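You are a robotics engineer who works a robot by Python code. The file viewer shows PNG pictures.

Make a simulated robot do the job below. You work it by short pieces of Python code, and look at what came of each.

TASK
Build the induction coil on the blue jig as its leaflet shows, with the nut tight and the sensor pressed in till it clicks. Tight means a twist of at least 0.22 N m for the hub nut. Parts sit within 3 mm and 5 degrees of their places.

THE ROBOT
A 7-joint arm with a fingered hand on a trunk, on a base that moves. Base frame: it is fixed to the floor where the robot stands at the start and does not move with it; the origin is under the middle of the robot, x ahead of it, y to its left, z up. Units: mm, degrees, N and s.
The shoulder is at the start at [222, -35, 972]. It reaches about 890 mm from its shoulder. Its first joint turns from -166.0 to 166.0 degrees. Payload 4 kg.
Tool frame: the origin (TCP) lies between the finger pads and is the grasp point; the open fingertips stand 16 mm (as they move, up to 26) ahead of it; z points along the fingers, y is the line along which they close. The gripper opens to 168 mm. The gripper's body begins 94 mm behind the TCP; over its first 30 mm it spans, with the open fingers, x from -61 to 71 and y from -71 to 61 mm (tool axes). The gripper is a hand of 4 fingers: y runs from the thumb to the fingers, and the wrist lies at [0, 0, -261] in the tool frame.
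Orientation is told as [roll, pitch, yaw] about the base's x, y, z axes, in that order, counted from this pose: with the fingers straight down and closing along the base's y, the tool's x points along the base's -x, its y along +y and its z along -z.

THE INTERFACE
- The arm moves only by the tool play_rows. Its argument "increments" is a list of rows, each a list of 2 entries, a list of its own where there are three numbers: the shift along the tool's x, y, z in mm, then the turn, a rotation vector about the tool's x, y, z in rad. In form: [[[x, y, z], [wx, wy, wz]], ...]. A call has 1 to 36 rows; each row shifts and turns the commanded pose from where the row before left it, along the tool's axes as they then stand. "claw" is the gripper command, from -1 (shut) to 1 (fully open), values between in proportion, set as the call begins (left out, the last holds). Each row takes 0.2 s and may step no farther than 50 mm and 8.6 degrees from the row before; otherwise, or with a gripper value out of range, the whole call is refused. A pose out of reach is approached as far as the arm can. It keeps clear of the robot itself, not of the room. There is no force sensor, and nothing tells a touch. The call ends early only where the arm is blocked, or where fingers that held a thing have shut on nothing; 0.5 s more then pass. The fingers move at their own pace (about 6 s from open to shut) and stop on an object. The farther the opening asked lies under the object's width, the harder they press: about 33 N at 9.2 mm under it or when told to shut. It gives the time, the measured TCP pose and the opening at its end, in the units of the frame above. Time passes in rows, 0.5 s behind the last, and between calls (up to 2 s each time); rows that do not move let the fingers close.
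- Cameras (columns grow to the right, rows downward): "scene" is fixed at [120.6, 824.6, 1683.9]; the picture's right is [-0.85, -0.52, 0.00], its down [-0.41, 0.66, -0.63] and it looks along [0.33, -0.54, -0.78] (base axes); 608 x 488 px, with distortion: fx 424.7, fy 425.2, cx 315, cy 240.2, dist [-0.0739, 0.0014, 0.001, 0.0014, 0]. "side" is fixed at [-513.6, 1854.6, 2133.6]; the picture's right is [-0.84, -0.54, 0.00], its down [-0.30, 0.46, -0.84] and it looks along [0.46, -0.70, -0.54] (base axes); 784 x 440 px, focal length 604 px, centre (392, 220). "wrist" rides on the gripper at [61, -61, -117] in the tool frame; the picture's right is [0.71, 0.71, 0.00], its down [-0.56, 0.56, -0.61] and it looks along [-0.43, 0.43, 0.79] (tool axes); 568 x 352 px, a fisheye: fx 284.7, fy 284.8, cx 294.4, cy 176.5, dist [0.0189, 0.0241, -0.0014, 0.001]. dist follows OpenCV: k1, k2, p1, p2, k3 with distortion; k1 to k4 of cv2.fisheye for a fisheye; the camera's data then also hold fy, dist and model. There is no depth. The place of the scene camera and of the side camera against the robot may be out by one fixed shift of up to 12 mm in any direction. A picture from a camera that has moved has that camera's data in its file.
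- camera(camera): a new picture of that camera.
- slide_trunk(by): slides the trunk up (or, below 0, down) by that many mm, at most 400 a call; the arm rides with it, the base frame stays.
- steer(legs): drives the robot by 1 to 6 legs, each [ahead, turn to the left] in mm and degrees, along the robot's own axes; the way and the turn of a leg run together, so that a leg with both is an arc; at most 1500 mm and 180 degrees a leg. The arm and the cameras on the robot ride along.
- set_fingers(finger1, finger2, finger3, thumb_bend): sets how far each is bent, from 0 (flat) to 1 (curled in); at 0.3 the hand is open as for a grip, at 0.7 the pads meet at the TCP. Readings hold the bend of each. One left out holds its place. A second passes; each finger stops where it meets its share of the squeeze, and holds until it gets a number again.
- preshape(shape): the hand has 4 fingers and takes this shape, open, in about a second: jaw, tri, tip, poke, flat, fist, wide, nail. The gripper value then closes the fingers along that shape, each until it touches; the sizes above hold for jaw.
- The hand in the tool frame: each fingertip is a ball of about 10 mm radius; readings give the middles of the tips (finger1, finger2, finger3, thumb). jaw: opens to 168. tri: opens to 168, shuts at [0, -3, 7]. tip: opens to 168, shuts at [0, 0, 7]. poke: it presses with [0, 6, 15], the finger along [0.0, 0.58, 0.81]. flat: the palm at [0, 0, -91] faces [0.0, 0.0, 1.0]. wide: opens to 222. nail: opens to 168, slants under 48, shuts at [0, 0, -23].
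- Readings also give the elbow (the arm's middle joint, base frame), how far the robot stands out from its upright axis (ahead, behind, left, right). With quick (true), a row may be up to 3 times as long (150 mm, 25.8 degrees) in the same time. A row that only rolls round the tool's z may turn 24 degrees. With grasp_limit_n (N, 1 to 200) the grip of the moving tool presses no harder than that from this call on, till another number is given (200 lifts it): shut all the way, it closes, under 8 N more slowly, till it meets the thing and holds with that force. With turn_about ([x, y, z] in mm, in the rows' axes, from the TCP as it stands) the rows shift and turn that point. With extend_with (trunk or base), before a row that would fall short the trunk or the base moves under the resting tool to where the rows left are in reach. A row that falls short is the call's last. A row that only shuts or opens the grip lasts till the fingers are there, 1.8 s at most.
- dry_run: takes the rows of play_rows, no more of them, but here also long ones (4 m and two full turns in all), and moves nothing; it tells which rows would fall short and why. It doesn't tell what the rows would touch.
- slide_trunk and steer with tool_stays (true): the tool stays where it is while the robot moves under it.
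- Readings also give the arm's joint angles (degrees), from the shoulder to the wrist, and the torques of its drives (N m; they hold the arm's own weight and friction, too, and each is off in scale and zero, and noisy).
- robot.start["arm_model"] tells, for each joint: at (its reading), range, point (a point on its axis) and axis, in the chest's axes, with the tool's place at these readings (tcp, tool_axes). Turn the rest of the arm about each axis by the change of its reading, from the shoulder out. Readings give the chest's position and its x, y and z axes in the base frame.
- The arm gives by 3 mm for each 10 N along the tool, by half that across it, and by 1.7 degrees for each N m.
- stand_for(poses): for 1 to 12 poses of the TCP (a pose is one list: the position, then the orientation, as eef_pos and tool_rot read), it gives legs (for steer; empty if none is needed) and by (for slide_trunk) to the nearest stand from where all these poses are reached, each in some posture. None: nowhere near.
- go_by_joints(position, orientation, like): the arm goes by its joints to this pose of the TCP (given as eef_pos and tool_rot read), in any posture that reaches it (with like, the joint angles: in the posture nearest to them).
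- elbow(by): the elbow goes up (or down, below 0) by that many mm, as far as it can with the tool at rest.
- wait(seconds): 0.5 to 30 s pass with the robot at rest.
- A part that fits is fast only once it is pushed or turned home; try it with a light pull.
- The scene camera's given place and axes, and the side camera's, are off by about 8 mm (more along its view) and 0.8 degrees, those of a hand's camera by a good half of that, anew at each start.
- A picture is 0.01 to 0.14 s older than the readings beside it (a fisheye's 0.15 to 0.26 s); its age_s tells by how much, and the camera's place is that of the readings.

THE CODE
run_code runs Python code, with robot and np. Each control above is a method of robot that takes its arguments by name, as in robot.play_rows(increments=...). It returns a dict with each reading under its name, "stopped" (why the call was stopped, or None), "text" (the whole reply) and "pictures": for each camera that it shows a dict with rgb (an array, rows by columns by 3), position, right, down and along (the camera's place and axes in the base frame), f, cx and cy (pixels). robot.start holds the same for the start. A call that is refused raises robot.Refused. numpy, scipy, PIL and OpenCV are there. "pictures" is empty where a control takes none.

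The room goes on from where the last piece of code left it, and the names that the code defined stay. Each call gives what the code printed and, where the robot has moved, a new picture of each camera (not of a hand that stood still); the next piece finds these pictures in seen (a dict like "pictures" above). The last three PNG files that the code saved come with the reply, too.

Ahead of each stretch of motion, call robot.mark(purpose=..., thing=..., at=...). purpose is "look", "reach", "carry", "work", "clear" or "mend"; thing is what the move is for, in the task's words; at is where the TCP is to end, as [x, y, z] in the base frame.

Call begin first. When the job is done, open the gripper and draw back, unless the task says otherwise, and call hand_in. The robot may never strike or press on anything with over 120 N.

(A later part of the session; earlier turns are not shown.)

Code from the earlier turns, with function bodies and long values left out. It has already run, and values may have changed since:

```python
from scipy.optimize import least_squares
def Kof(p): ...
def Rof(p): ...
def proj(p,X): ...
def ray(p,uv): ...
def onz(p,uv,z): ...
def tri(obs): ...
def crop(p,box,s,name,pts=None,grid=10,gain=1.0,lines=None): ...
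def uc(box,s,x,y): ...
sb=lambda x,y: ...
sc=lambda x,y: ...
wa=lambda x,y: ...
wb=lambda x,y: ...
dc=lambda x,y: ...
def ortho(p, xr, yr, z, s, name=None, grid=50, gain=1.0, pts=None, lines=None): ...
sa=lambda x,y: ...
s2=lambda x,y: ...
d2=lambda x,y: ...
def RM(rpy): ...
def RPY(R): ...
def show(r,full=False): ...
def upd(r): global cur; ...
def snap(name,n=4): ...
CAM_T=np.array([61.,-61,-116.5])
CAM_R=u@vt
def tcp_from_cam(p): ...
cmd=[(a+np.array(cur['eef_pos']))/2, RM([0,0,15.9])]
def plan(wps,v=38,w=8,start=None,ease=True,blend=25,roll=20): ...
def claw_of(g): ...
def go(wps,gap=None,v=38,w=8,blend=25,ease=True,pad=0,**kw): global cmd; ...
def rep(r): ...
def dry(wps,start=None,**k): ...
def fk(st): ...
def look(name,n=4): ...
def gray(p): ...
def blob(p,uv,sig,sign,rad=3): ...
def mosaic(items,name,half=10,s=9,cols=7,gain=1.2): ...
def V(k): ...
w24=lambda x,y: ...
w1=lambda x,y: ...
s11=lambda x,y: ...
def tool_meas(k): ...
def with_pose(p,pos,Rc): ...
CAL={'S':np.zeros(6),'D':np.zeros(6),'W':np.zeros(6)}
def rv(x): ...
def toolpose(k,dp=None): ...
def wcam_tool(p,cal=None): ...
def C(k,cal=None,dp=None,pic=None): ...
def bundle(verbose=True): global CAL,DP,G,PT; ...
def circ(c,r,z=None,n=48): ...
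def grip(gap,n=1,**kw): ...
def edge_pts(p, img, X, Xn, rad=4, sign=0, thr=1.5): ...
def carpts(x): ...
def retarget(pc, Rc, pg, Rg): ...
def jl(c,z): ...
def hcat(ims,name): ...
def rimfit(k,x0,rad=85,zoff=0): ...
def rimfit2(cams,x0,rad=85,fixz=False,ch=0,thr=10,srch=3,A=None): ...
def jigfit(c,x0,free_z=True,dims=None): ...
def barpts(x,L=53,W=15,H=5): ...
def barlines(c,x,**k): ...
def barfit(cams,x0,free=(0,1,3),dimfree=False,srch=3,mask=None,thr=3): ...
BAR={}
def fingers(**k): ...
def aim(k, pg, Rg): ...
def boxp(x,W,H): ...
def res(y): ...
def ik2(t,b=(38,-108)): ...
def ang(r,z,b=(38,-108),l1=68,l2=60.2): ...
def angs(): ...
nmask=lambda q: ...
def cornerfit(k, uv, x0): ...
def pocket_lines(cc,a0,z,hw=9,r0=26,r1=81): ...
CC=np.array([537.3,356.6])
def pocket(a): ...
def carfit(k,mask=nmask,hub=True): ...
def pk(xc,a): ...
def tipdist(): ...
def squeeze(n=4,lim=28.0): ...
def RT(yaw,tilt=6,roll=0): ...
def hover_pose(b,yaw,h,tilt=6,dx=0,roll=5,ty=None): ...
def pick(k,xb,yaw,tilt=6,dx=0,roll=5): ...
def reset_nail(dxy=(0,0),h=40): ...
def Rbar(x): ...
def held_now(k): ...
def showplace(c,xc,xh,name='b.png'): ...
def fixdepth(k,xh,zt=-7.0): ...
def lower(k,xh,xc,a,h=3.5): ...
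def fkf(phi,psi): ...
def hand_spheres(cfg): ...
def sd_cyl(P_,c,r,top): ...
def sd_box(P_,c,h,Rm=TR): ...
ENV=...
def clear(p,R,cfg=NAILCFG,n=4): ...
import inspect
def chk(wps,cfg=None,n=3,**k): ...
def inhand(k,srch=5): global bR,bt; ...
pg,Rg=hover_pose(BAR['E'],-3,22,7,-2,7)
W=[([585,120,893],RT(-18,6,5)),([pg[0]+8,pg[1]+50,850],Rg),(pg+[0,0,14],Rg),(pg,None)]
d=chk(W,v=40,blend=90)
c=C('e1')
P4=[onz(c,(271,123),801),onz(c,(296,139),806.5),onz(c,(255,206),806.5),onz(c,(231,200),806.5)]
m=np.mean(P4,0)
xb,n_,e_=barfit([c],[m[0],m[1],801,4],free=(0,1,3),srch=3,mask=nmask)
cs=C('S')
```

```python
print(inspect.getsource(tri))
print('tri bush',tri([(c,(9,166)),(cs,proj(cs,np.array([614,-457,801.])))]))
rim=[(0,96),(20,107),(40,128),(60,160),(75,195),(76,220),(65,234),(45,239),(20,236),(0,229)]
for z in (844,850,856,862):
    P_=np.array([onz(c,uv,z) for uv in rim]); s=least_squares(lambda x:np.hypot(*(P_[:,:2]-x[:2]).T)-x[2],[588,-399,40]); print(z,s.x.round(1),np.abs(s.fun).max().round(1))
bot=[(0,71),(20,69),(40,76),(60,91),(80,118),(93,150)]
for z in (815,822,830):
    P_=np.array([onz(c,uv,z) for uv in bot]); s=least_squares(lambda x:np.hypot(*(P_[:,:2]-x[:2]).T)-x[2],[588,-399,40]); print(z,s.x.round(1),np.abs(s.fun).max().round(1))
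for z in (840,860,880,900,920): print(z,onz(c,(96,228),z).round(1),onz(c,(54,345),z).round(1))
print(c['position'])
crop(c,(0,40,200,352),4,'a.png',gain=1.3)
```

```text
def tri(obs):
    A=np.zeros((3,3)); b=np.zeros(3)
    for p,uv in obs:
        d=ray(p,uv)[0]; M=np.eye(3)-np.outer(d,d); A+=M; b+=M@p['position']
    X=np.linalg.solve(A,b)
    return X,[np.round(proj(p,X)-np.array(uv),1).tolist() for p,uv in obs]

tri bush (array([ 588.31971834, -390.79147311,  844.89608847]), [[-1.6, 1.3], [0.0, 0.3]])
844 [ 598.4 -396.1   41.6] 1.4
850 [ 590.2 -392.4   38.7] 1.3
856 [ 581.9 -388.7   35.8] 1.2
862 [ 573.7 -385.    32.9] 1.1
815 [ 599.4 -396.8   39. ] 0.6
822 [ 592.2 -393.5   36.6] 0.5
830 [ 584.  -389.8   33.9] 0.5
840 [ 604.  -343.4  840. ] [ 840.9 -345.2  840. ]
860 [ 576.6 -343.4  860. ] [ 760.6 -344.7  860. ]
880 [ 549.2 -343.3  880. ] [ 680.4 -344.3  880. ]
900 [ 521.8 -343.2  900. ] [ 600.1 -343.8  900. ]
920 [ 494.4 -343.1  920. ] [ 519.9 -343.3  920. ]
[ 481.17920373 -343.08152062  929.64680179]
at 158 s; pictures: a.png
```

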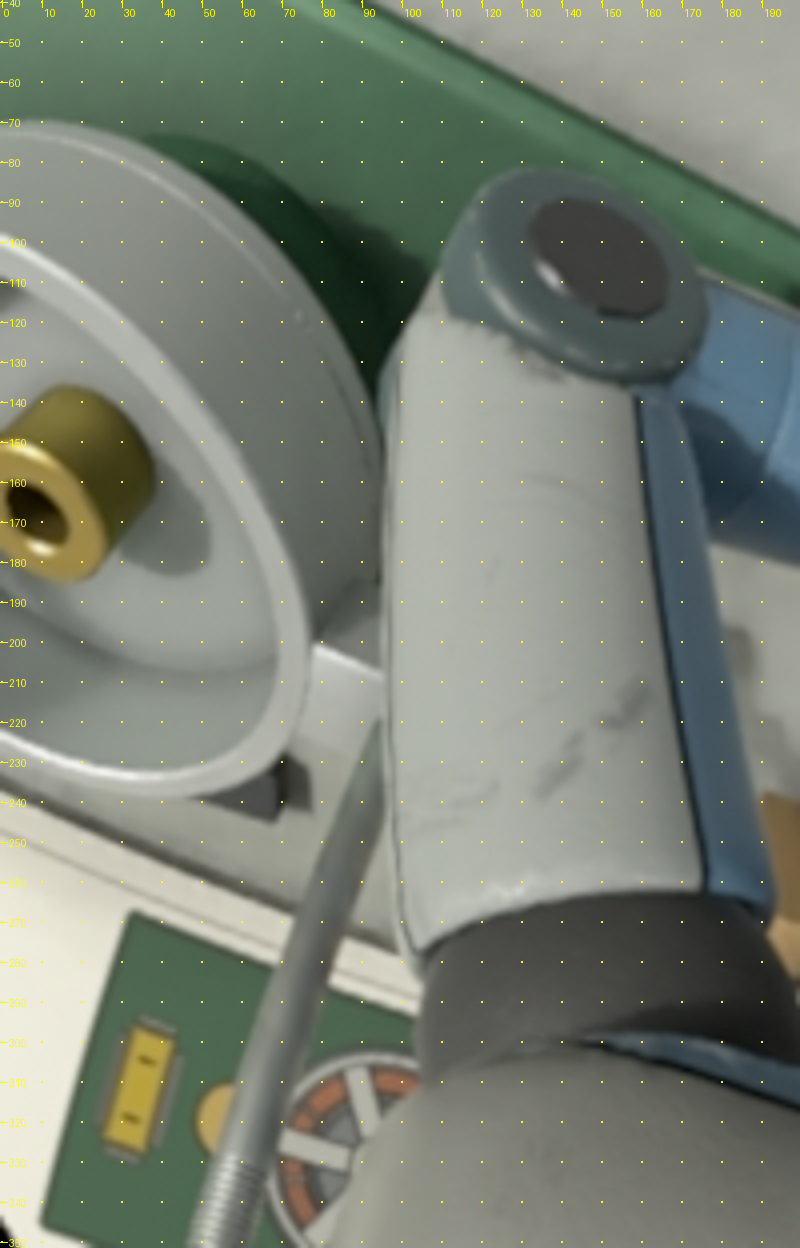

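```python
u4=np.array([np.cos(np.radians(4.3)),np.sin(np.radians(4.3)),0]); v4=np.array([-u4[1],u4[0],0])
GJ=np.array([533.3,-323,807])+49*u4-73*v4
ENV['gjig']=lambda P_:sd_box(P_,GJ,np.array([49,73,6]))
ENV['housing']=lambda P_:np.minimum(sd_cyl(P_,[588,-391],38.5,852),np.minimum(sd_cyl(P_,[584.5,-344],8,852),sd_cyl(P_,[591.5,-438],8,852)))
ENV['rods']=lambda P_:np.minimum(sd_cyl(P_,[584.5,-344],4,920),sd_cyl(P_,[591.5,-438],4,920))
print(GJ)
yw=1.0; ey=RM([0,0,yw])[:,1]
b0=BAR['E'].copy(); b1=b0.copy(); b1[:3]+=9*ey; b2=b0.copy(); b2[:3]+=18*ey
p0,R0_=hover_pose(b0,yw,1.8,7,0,-1); p1,R1_=hover_pose(b1,yw,1.5,7,0,2); p2,R2_=hover_pose(b2,yw,1.2,7,0,7)
for p,R in((p0,R0_),(p1,R1_),(p2,R2_),hover_pose(b2,yw,0,7,0,7)): print(p.round(1),clear(p,R))
W=[aim('e1',p0+[0,0,11],R0_),aim('e1',p0,R0_),aim('e1',p1,R1_),aim('e1',p2,R2_)]
chk(W,v=7,w=4,blend=2); dry(W,v=7,w=4,blend=2)
```

```text
[ 587.6355186  -392.12055713  807.        ]
[ 545.5 -279.2  789.4] [(1.4, 'gjig', 'f4dist'), (2.3, 'housing', 'f4prox'), (13.0, 'rods', 'f4prox'), (17.4, 'coil', 'f2prox')]
[ 545.5 -268.9  790. ] [(2.7, 'gjig', 'f4dist'), (8.6, 'housing', 'f4prox'), (14.7, 'rods', 'f4prox'), (18.5, 'coil', 'f2dist')]
[ 545.5 -258.   791.5] [(2.3, 'gjig', 'f4dist'), (12.9, 'housing', 'f4prox'), (16.9, 'rods', 'f4prox'), (20.0, 'coil', 'f2dist')]
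[ 545.5 -258.   790.3] [(1.3, 'gjig', 'f4dist'), (12.9, 'housing', 'f4prox'), (16.9, 'rods', 'f4prox'), (18.9, 'coil', 'f2dist')]
9 [(2.0, 'housing', 'f4prox', 3), (2.1, 'gjig', 'f4dist', 5), (13.0, 'rods', 'f4prox', 3)]
9 every row is in reach
fingertips at the last pose, as now bent (base frame): [[422.0, -261.0, 822.0], [548.0, -242.0, 817.0], [529.0, -264.0, 847.0], [548.0, -278.0, 812.0]]
at 158 s; pictures: scene, wrist, side
```

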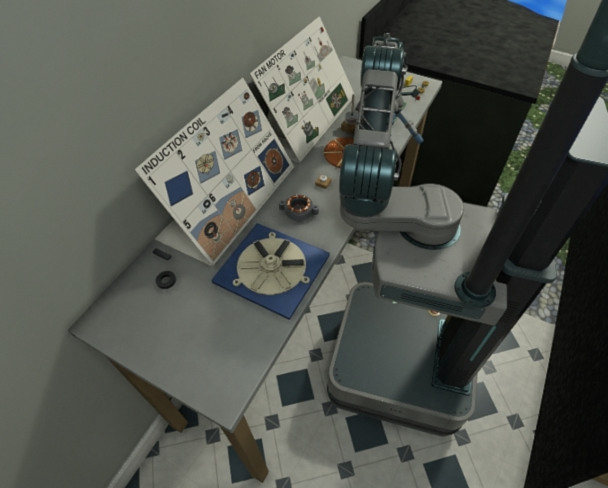

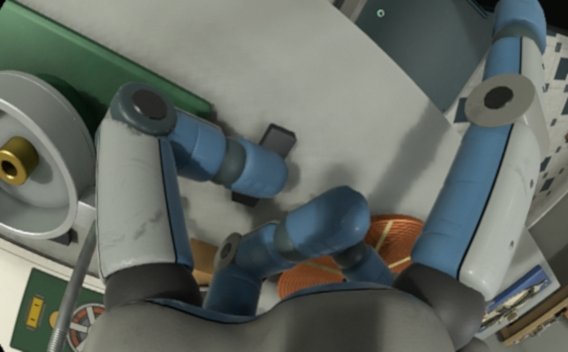

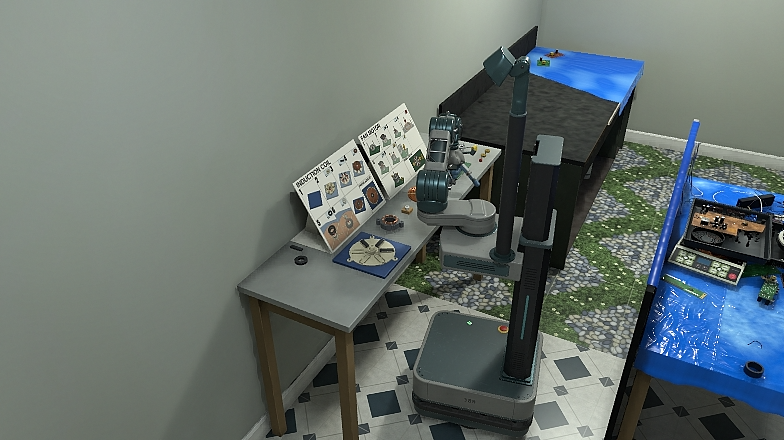

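```python
yw=-3.0; ey=RM([0,0,yw])[:,1]
b0=BAR['E'].copy(); b1=b0.copy(); b1[:3]+=9*ey; b2=b0.copy(); b2[:3]+=19*ey
p0,R0_=hover_pose(b0,yw,1.8,7,0,-1); p1,R1_=hover_pose(b1,yw,1.5,7,0,2); p2,R2_=hover_pose(b2,yw+1,1.2,7,0,7)
W=[aim('e1',p0+[0,0,11],R0_),aim('e1',p0,R0_),aim('e1',p1,R1_),aim('e1',p2,R2_)]
chk(W,v=7,w=4,blend=2)
robot.mark(purpose='reach',thing='ferrite bar',at=p2.round(1).tolist())
go(W,v=6,w=4,blend=2,pad=1)
look('e2')
c=C('e2'); b2[3]=1; xb,n_,e_=barfit([c],b2,free=(0,1,3),srch=6,mask=nmask); print(xb.round(1),n_,e_)
crop(c,(0,0,568,352),2.4,'a.png',lines=barlines(c,xb[:6],L=52,W=14.8,H=5.5)[:2],grid=20,gain=1.2)
```

```text
9 [(2.1, 'gjig', 'f4dist', 4), (5.3, 'housing', 'f4prox', 3), (14.8, 'rods', 'f4prox', 3)]
t 160.8 cmd [ 546.3 -258.   792. ] [ 7.08  7.13 -2.12] | eef [ 548.2 -253.8  791.5] [ 6.8  6.9 -2.3] | 
   gap 112.7 bend [0.   0.73 1.   0.51] tips [[125.8, 0.3, -14.8], [0.2, 17.8, -22.7], [23.1, 0.4, -52.1], [0.3, -18.3, -22.9]] 
   q [-17.0, 99.4, 57.8, 61.4, 9.2, 69.8, -162.2] tau [0.61, 0.11, -22.56, -8.77, -0.01, 0.27, -0.09] chest z 1045.4 STOP None
   e2 cam [ 546.2 -254.2  790.5] [ 6.84  6.91 -2.17] fk [ 546.1 -255.8  789.9] [ 6.92  6.91 -2.28]
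[ 547.2 -260.8  801.     8.6    0.     0.    52.    14.8    5.5] 28 0.0961409892308186
at 161 s; pictures: scene, wrist, side, a.png
```

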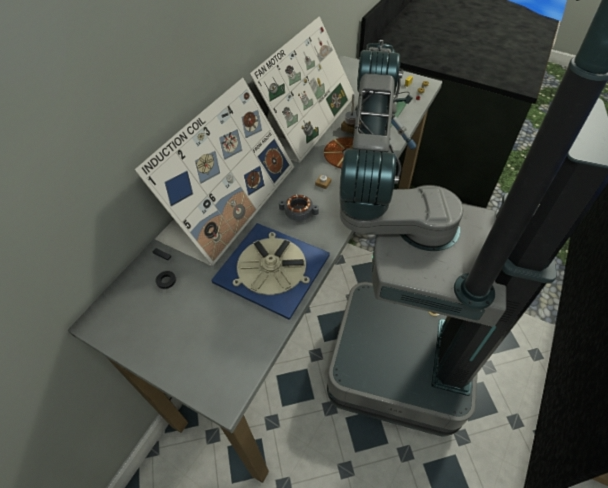

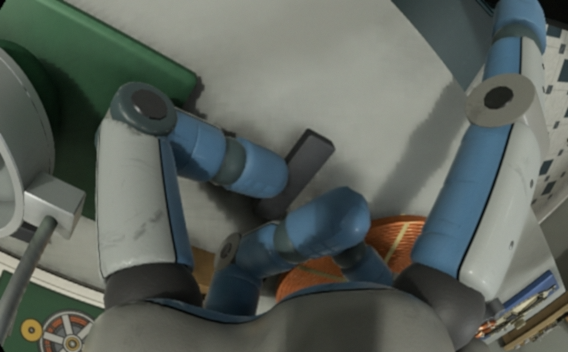

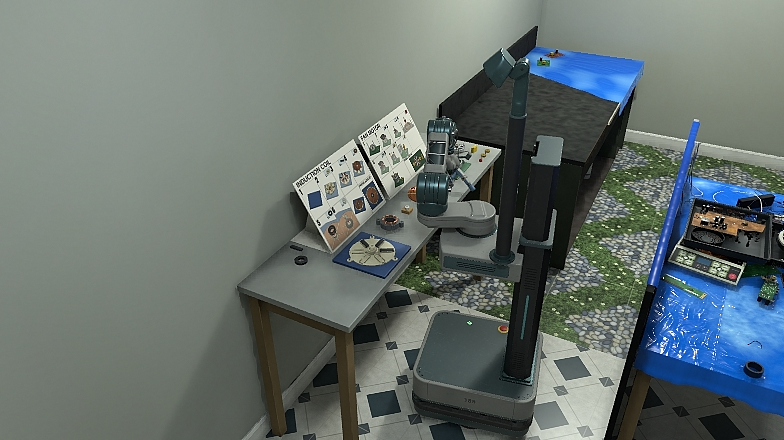

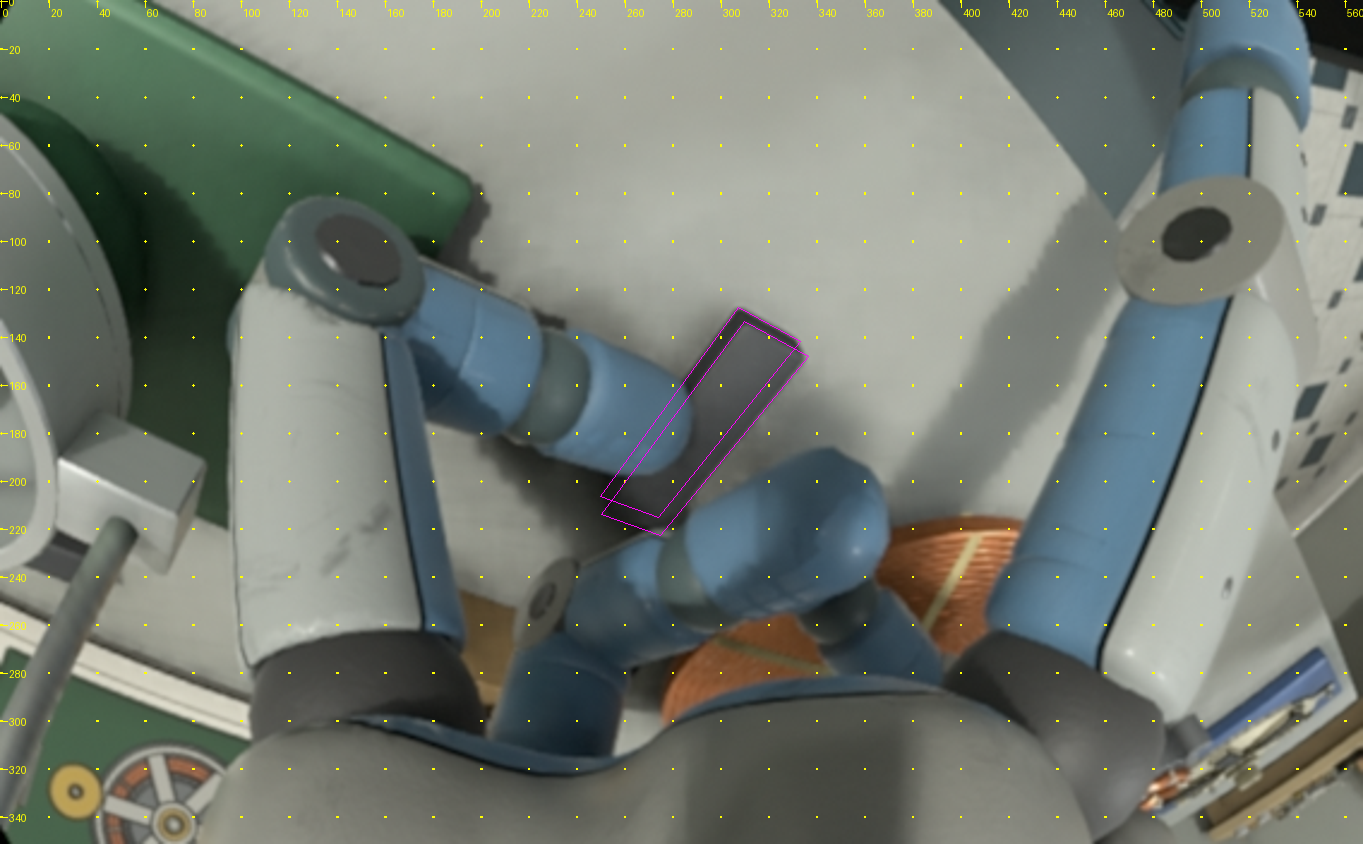

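```python
def pinch_lift(at,h=19):
    squeeze(1,20)
    go([(cmd[0]+[0,0,.5],None)],grasp_limit_n=12)
    squeeze(1,20)
    print(tipdist())
    if 23<tipdist()<29:
        robot.mark(purpose='carry',thing='ferrite bar',at=np.round(at,1).tolist())
        go([(cmd[0]+[0,0,h],None)],v=6)
    print('tipdist',tipdist())
pg,Rg=hover_pose(xb,2,-0.8,7,0,7); pg=pg+[0,1.5,0]; print(clear(pg,Rg)); pg,Rg=aim('e2',pg,Rg)
go([(pg,Rg)],v=8,grasp_limit_n=45)
a=34.3
pinch_lift(np.r_[pk(np.r_[CC,817],a)[:2],815])
look('e3'); c=C('e3'); xh,bt_,bR_=inhand('e3')
crop(c,(150,40,430,260),4.5,'a.png',gain=1.4,lines=barlines(c,xh[:6],L=52,W=14.8,H=5.5)[:2])
```

```text
[(1.0, 'gjig', 'f4dist'), (13.4, 'housing', 'f4prox'), (17.4, 'rods', 'f4prox'), (17.6, 'coil', 'f2dist')]
t 161.5 cmd [ 544.2 -258.6  791. ] [7.22 7.23 2.13] | eef [ 543.9 -257.4  789.6] [7.2 7.  2.1] | 
   gap 112.7 bend [0.   0.73 1.   0.51] tips [[125.8, 0.3, -14.8], [0.2, 17.8, -22.7], [23.1, 0.4, -52.1], [0.3, -18.3, -22.9]] 
   q [-16.4, 98.5, 57.7, 61.8, 10.8, 69.5, -167.8] tau [-0.2, 0.34, -22.32, -8.07, 0.03, 0.06, -0.04] chest z 1045.4 STOP None
  sq 27.0 [0.5, 5.8, -22.8] [-0.1, -21.2, -21.7] [543.7, -257.0, 791.4] [0.45, 0.58, -20.87, -7.87, 0.21, -0.46, -0.08]
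t 163.1 cmd [ 544.2 -258.6  791.5] [7.22 7.23 2.13] | eef [ 543.  -255.9  791.7] [7.1 7.  2.2] | 
   gap 113.0 bend [0.   0.79 1.   0.5 ] tips [[125.8, 0.3, -14.8], [0.5, 5.0, -23.3], [23.1, 0.4, -52.1], [0.0, -20.7, -21.9]] 
   q [-16.4, 98.6, 57.5, 61.9, 10.9, 69.5, -167.8] tau [1.29, 0.23, -21.6, -8.16, 0.35, 0.16, -0.09] chest z 1045.4 STOP None
  sq 25.9 [0.3, 5.6, -21.5] [0.4, -20.3, -21.8] [544.4, -256.7, 793.4] [0.51, 0.61, -20.06, -7.05, 0.1, -0.22, -0.08]
25.90193042998919
t 165.3 cmd [ 544.2 -258.6  810.5] [7.22 7.23 2.13] | eef [ 544.4 -256.   810.6] [7.2 7.  2. ] | 
   gap 112.8 bend [0.   0.78 1.   0.51] tips [[125.8, 0.3, -14.8], [0.5, 5.6, -18.8], [23.1, 0.4, -52.1], [0.4, -20.3, -21.8]] 
   q [-16.0, 98.0, 55.3, 62.3, 11.9, 71.3, -168.6] tau [0.69, -0.49, -23.29, -8.84, 0.11, 0.26, -0.03] chest z 1045.4 STOP None
tipdist 26.073358049932885
   e3 cam [ 546.  -256.6  809.2] [7.19 7.02 2.02] fk [ 543.7 -256.9  808.4] [7.15 7.02 1.95]
  held [ 547.8 -264.4  812.9 -177.     1.8   -0.8] 34 0.19 tool [-2.6 -7.3 -5.1]
at 165 s; pictures: scene, wrist, side, a.png
```

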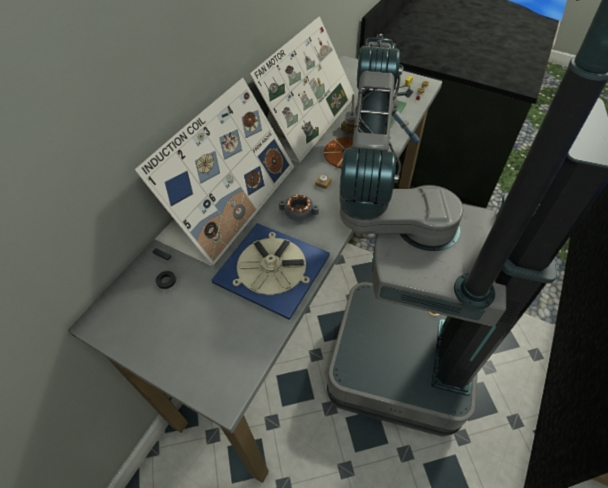

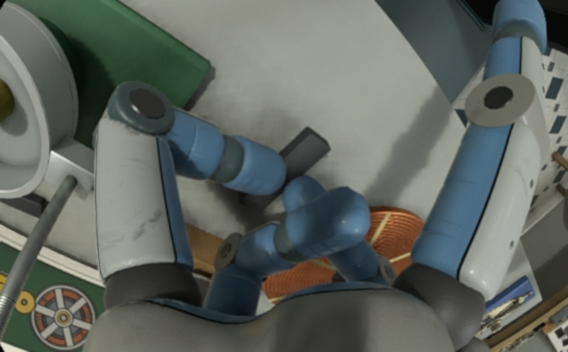

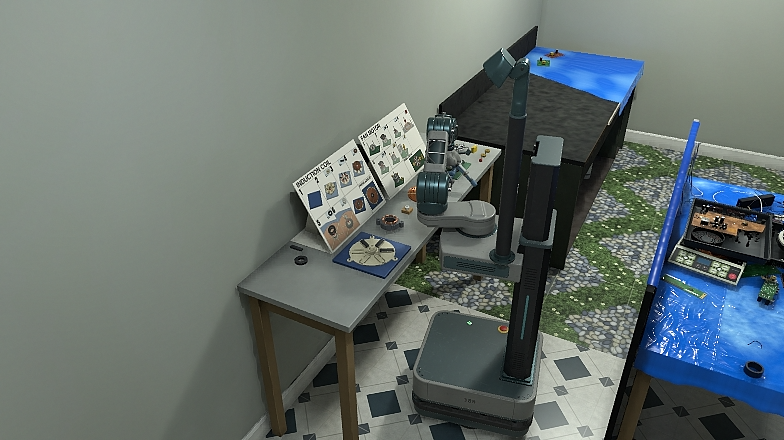

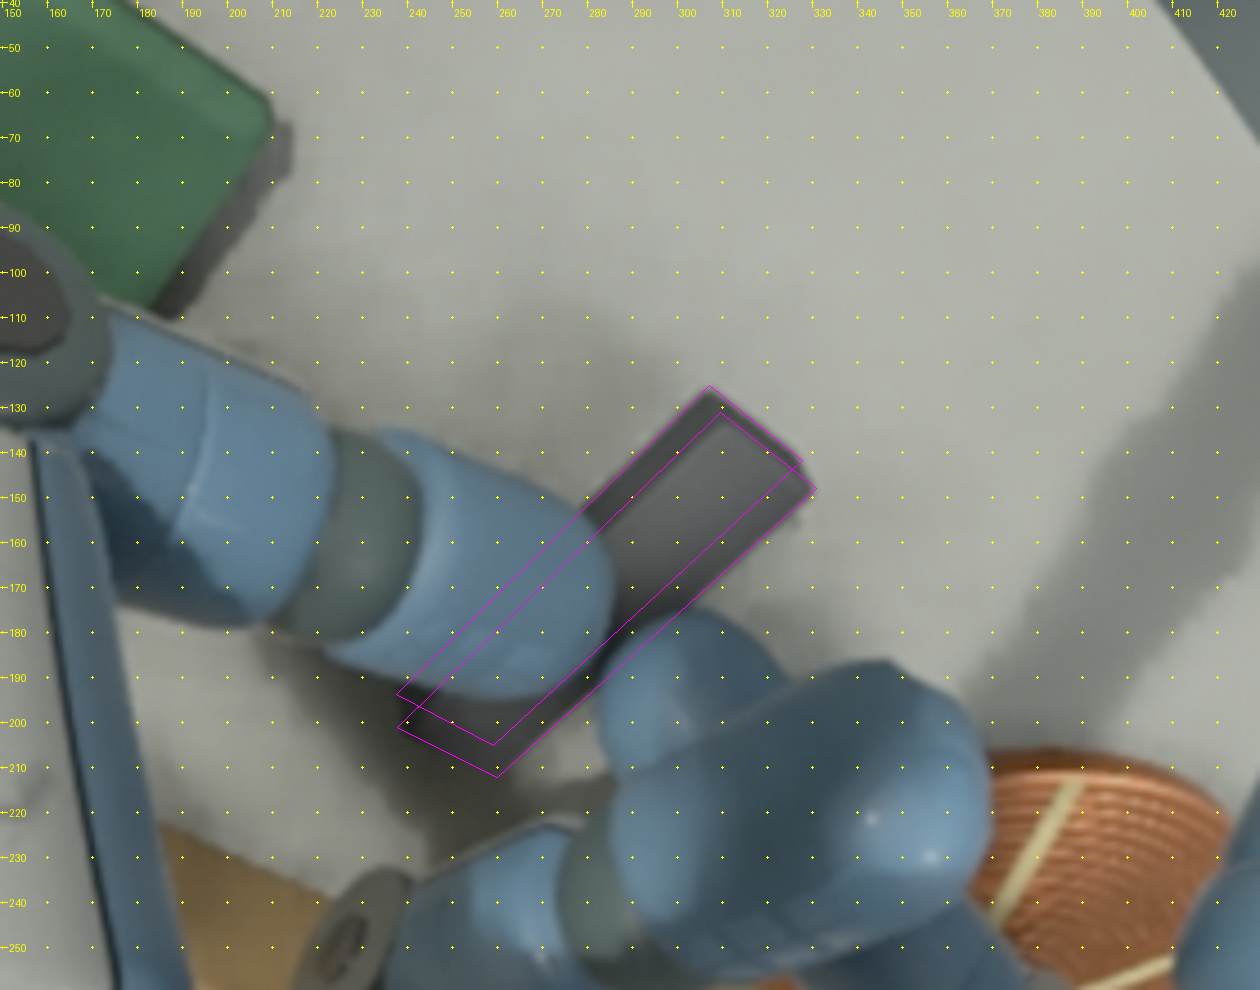

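```python
bt,bR=bt_,bR_
Rg=RT(a-1,7,3); pg=pk(np.r_[CC,817],a)+[0,0,13]-Rg@bt
W=[(cmd[0]+[4,25,35],None),([582,60,862],RT(14,7,5)),(np.r_[pg[:2],857],Rg),(pg,None)]
d=chk(W,v=38,blend=20)
assert d>2
go(W,v=38,blend=20,pad=1)
look('e4'); c=C('e4'); xc=carfit('e4'); xh2,n_,e_=barfit([c],held_now('e4'),free=(0,1,2,3),srch=3,mask=nmask); print(xh2.round(1),n_,e_,tipdist())
showplace(c,xc,xh2)
```

```text
20 [(18.8, 'housing', 'f4prox', 0), (19.4, 'rods', 'f4prox', 0), (24.2, 'rotor', 'f3prox', 0)]
t 169.8 cmd [574.3 391.1 825.6] [ 3.   7.  33.3] | eef [571.3 394.  824.1] [ 2.8  7.1 33.4] | 
   gap 112.8 bend [0.   0.78 1.   0.51] tips [[125.8, 0.3, -14.8], [0.5, 5.6, -18.8], [23.1, 0.4, -52.1], [0.4, -20.3, -21.8]] 
   q [-85.2, 81.2, 34.4, 96.3, -2.0, 56.8, -101.7] tau [-0.17, 0.87, -18.32, -7.34, -0.17, 0.12, -0.11] chest z 1045.2 STOP None
   e4 cam [572.8 394.6 826. ] [ 2.82  7.07 33.26] fk [571.7 393.1 823.5] [ 2.8   7.05 33.36]
   carrier [535.41 357.28 815.94] 39 24 0.13
[ 578.7  388.7  829.2 -145.5    6.1   -1.    52.    14.8    5.5] 43 0.2131717294503384 26.073358049932885
at 170 s; pictures: scene, wrist, side, b.png
```

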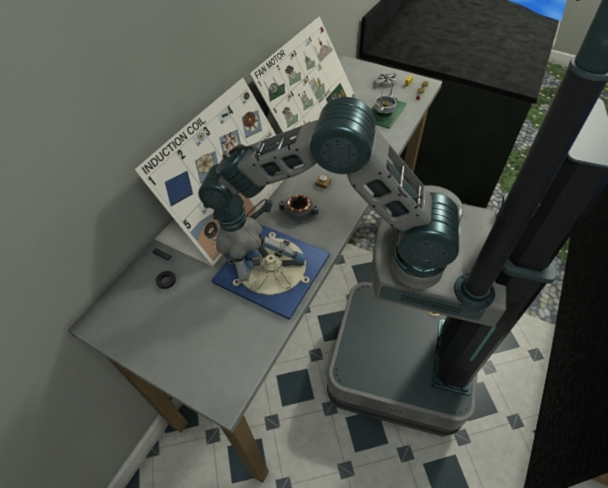

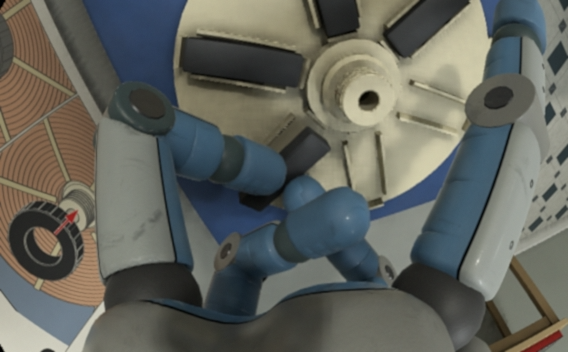

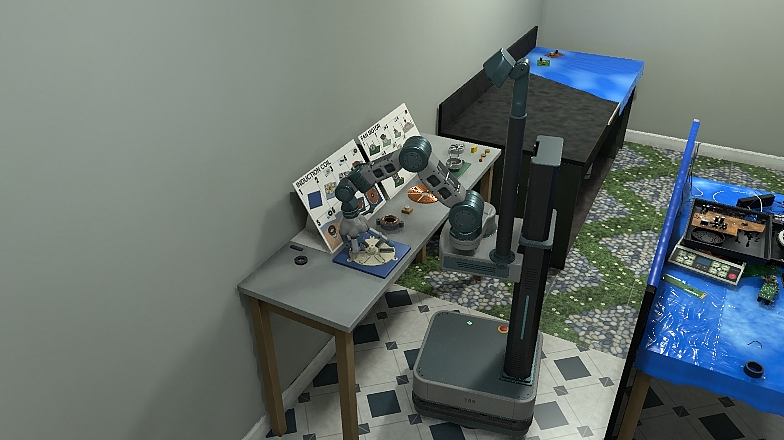

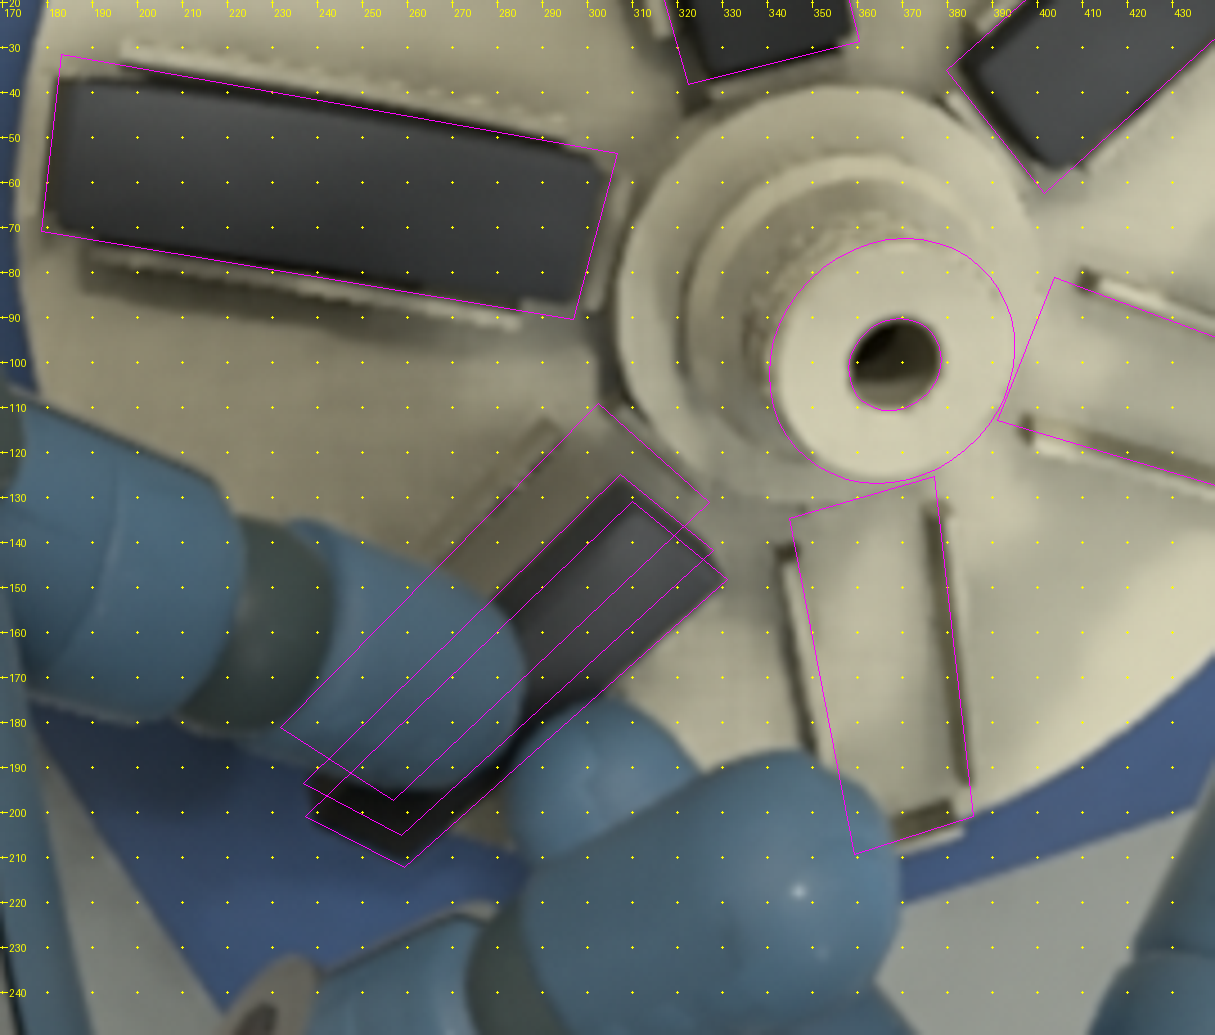

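```python
lower('e4',xh2,xc,a,h=4.5)
look('e5'); c=C('e5'); xc=carfit('e5'); xh3,n_,e_=barfit([c],held_now('e5'),free=(0,1,2,3),srch=3,mask=nmask); print(xh3.round(1),n_,e_,tipdist())
x,b=fixdepth('e5',xh3); print(x.round(1),pk(xc,a).round(1))
showplace(c,xc,xh3)
cs=C('S',pic='e5'); crop(cs,(320,55,450,175),9,'a.png',gain=1.2)
```

```text
in hand [-1.6 -8.3 -7. ] corr [  0.7  -0.6 -10.2] -0.2
t 171.0 cmd [575.1 390.6 815.5] [ 3.   7.  33.1] | eef [573.1 393.  815.5] [ 2.7  6.8 33.3] | 
   gap 112.8 bend [0.   0.78 1.   0.51] tips [[125.8, 0.3, -14.8], [0.5, 5.6, -18.8], [23.1, 0.4, -52.1], [0.1, -19.8, -23.2]] 
   q [-84.9, 81.1, 35.5, 96.5, -1.9, 55.4, -101.9] tau [0.32, 0.31, -17.05, -7.09, 0.01, -0.19, -0.1] chest z 1045.3 STOP None
   e5 cam [574.2 391.4 815.9] [ 2.74  6.95 33.32] fk [573.6 392.  814.7] [ 2.78  6.94 33.26]
   carrier [535.99 357.14 815.84] 31 24 0.11
[ 580.7  385.   823.4 -142.5    6.2   -0.8   52.    14.8    5.5] 45 0.20116927370264276 25.781388635990886
[ 580.9  386.3  821.5 -142.5    6.2   -0.8] [579.9 387.1 815.8]
at 171 s; pictures: scene, wrist, side, b.png, a.png
```

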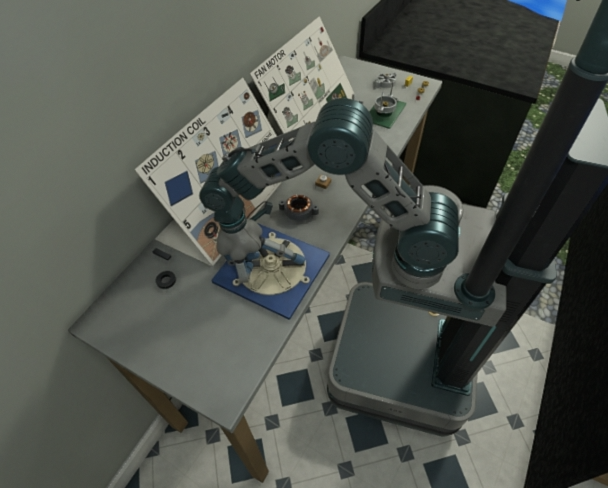

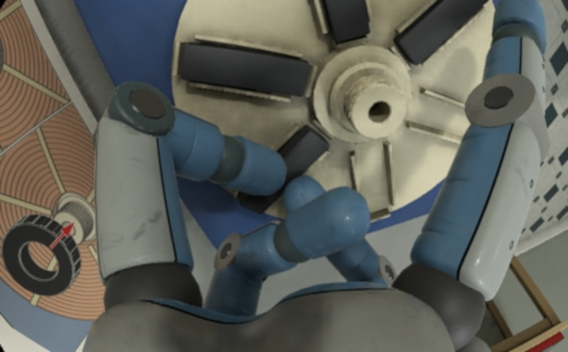

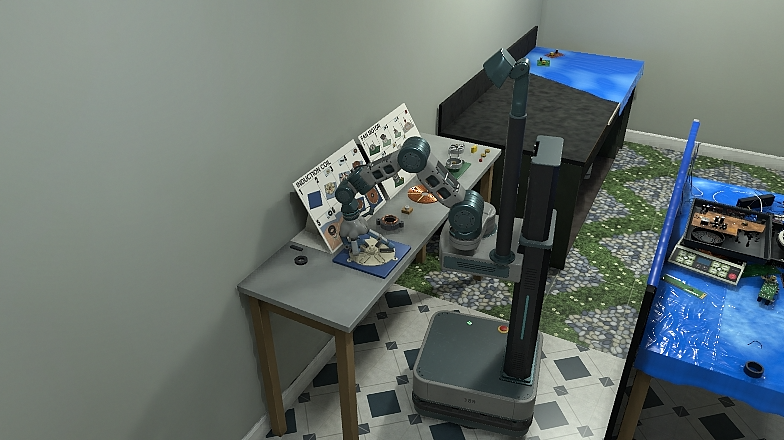

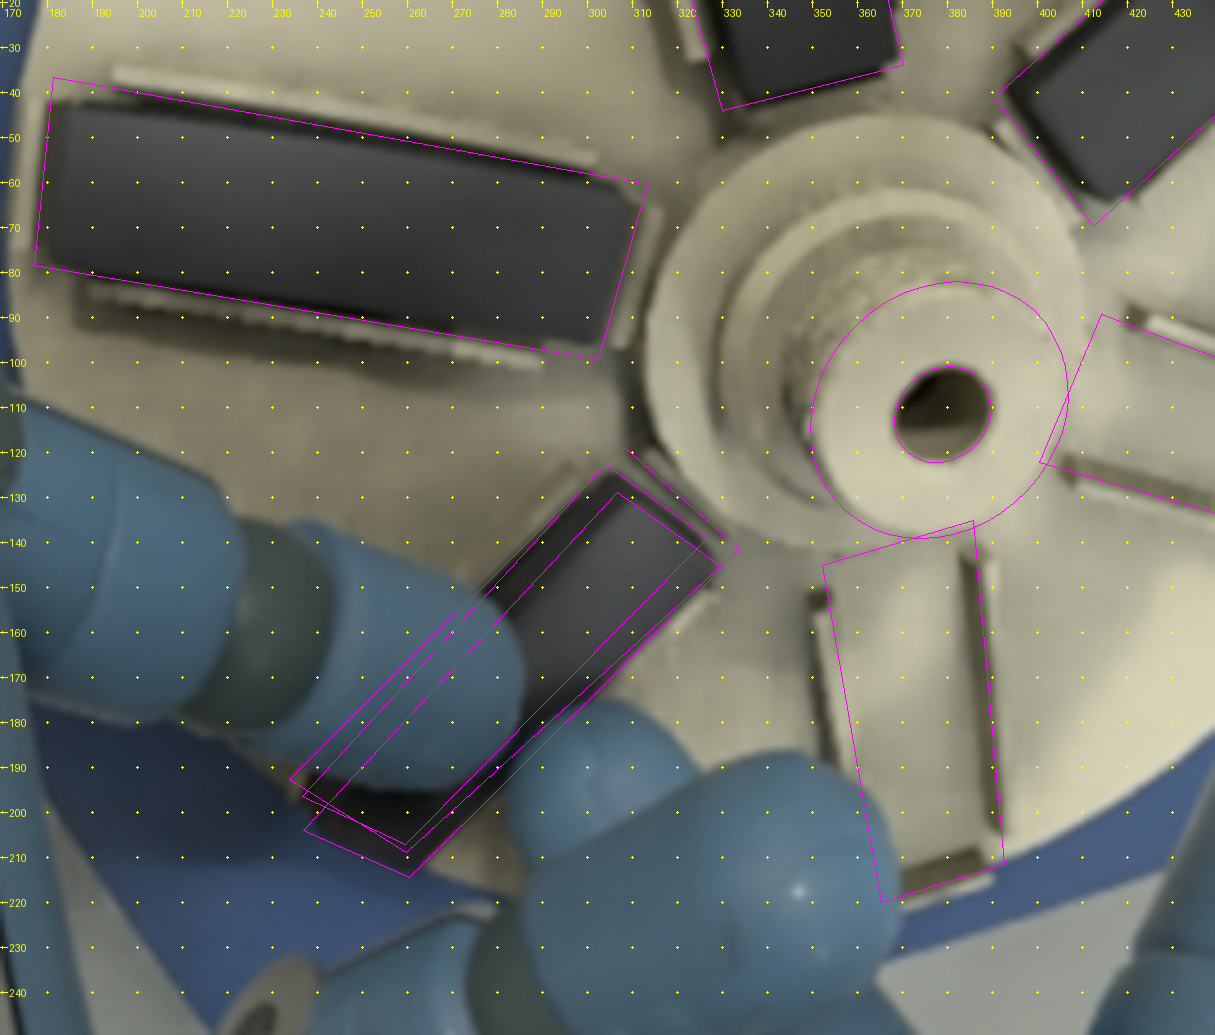

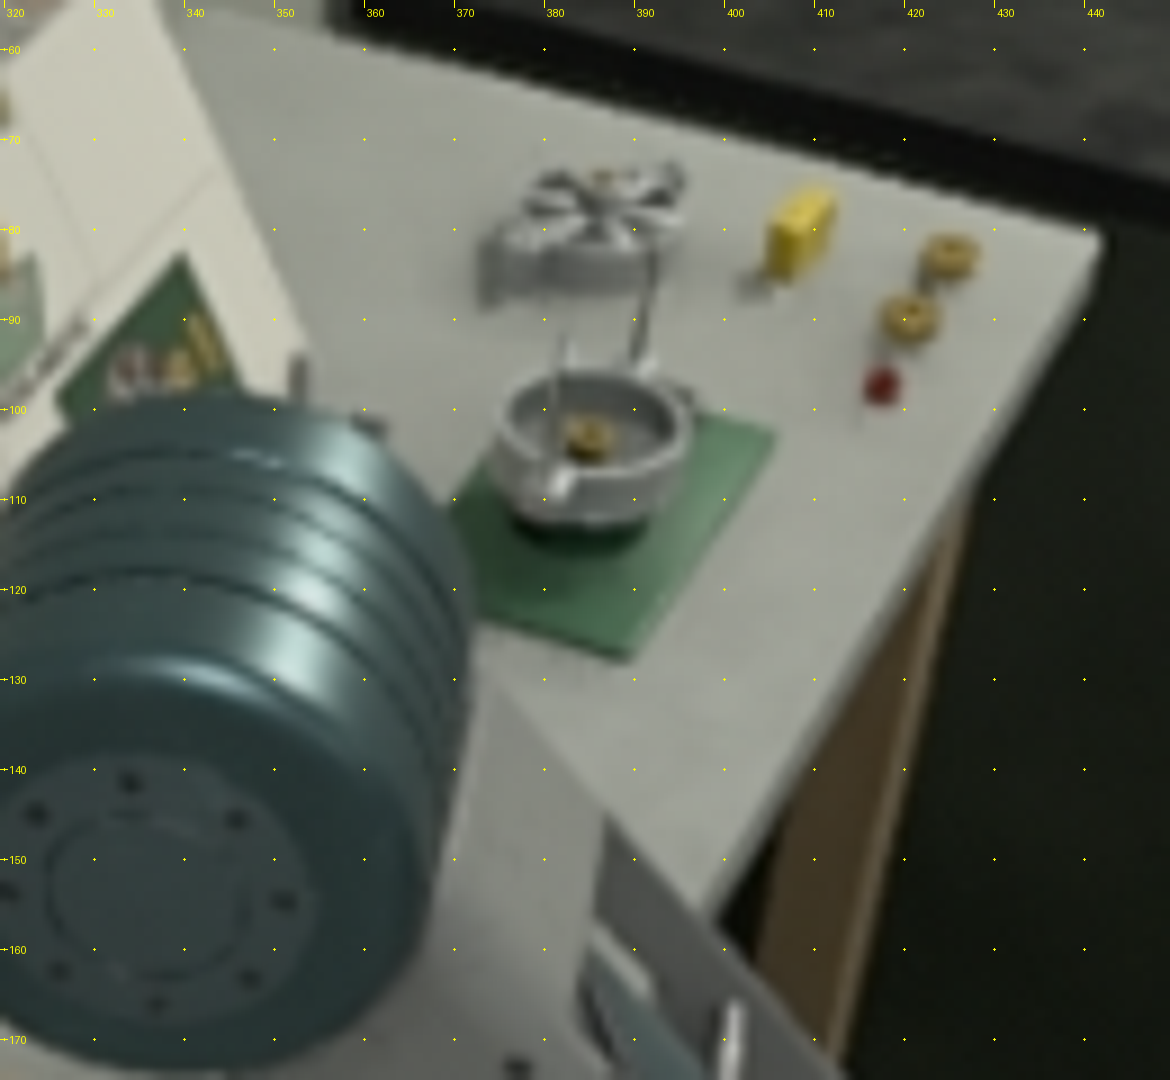

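```python
OPENCFG=[(44,4),(30,95),(44,4),(30,95)]
print(fkf(44,4))
ENV['nut']=lambda P_:sd_cyl(P_,[740,524],24,813)
T3=np.array([-123.5,0,-12.3])
def poke_pose(pt,yaw,tilt=12,roll=0,T=T3):
    R=RT(yaw,tilt,roll); return np.array(pt,float)-R@T,R
def vcam(p,R):
    c=CAL['W']; return with_pose(V('c5'),p+R@(CAM_T+c[:3]),CAM_R@rv(c[3:]).T@R.T)
ims=[]
for pt,yaw in(([745,478,880],-5),([770,478,860],-20),([790,475,850],-25),([760,480,880],-25)):
    p,R=poke_pose(pt,yaw); vc=vcam(p,R); print(p.round(1),clear(p,R,OPENCFG))
    ims.append(crop(vc,(60,60,420,352),1.7,None,grid=0,lines=barlines(vc,np.r_[BAR['A'],0,0],L=52,W=14.8,H=5.5)[:2]+[proj(vc,circ([740,524],23,812))]))
hcat(ims[:2],'a.png'); hcat(ims[2:],'b.png')
p,R=poke_pose([802,472,815],-25); print(p.round(1),clear(p,R,OPENCFG))
cs=C('S',pic='e5'); cd=C('D',pic='e5')
print(barfit([cs,cd],BAR['A'],srch=2))
ortho(cs,(600,880),(400,700),803,4,'c.png',grid=20)
```

```text
(array([ 85.23676919, -59.08489358]), array([123.93258329, -12.9690181 ]))
[622.1 488.8 893.6] [(33.6, 'leaf1', 'f3dist'), (61.6, 'nut', 'f3tip'), (100.9, 'wall', 'f3tip'), (122.8, 'hub', 'f4prox')]
[654.1 520.2 873.6] [(39.5, 'leaf1', 'f3prox'), (47.4, 'nut', 'f3tip'), (76.0, 'wall', 'f3tip'), (134.1, 'hub', 'f4prox')]
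[678.2 527.1 863.6] [(43.9, 'leaf1', 'f3prox'), (50.2, 'nut', 'f3tip'), (56.3, 'wall', 'f3tip'), (146.2, 'hub', 'f4prox')]
[648.2 532.1 893.6] [(41.5, 'leaf1', 'f3dist'), (62.4, 'nut', 'f3tip'), (85.9, 'wall', 'f3tip'), (146.7, 'hub', 'f4prox')]
[690.2 524.1 828.6] [(27.4, 'leaf1', 'f4prox'), (32.5, 'nut', 'f2tip'), (44.6, 'wall', 'f3tip'), (142.1, 'hub', 'f4prox')]
(array([804.0847382 , 471.95850495, 801.        ,   4.09422299,   0.        ,   0.        ,  52.        ,  14.8       ,   5.5       ]), np.int64(112), np.float64(0.099510385785151))
at 171 s; pictures: a.png, b.png, c.png
```

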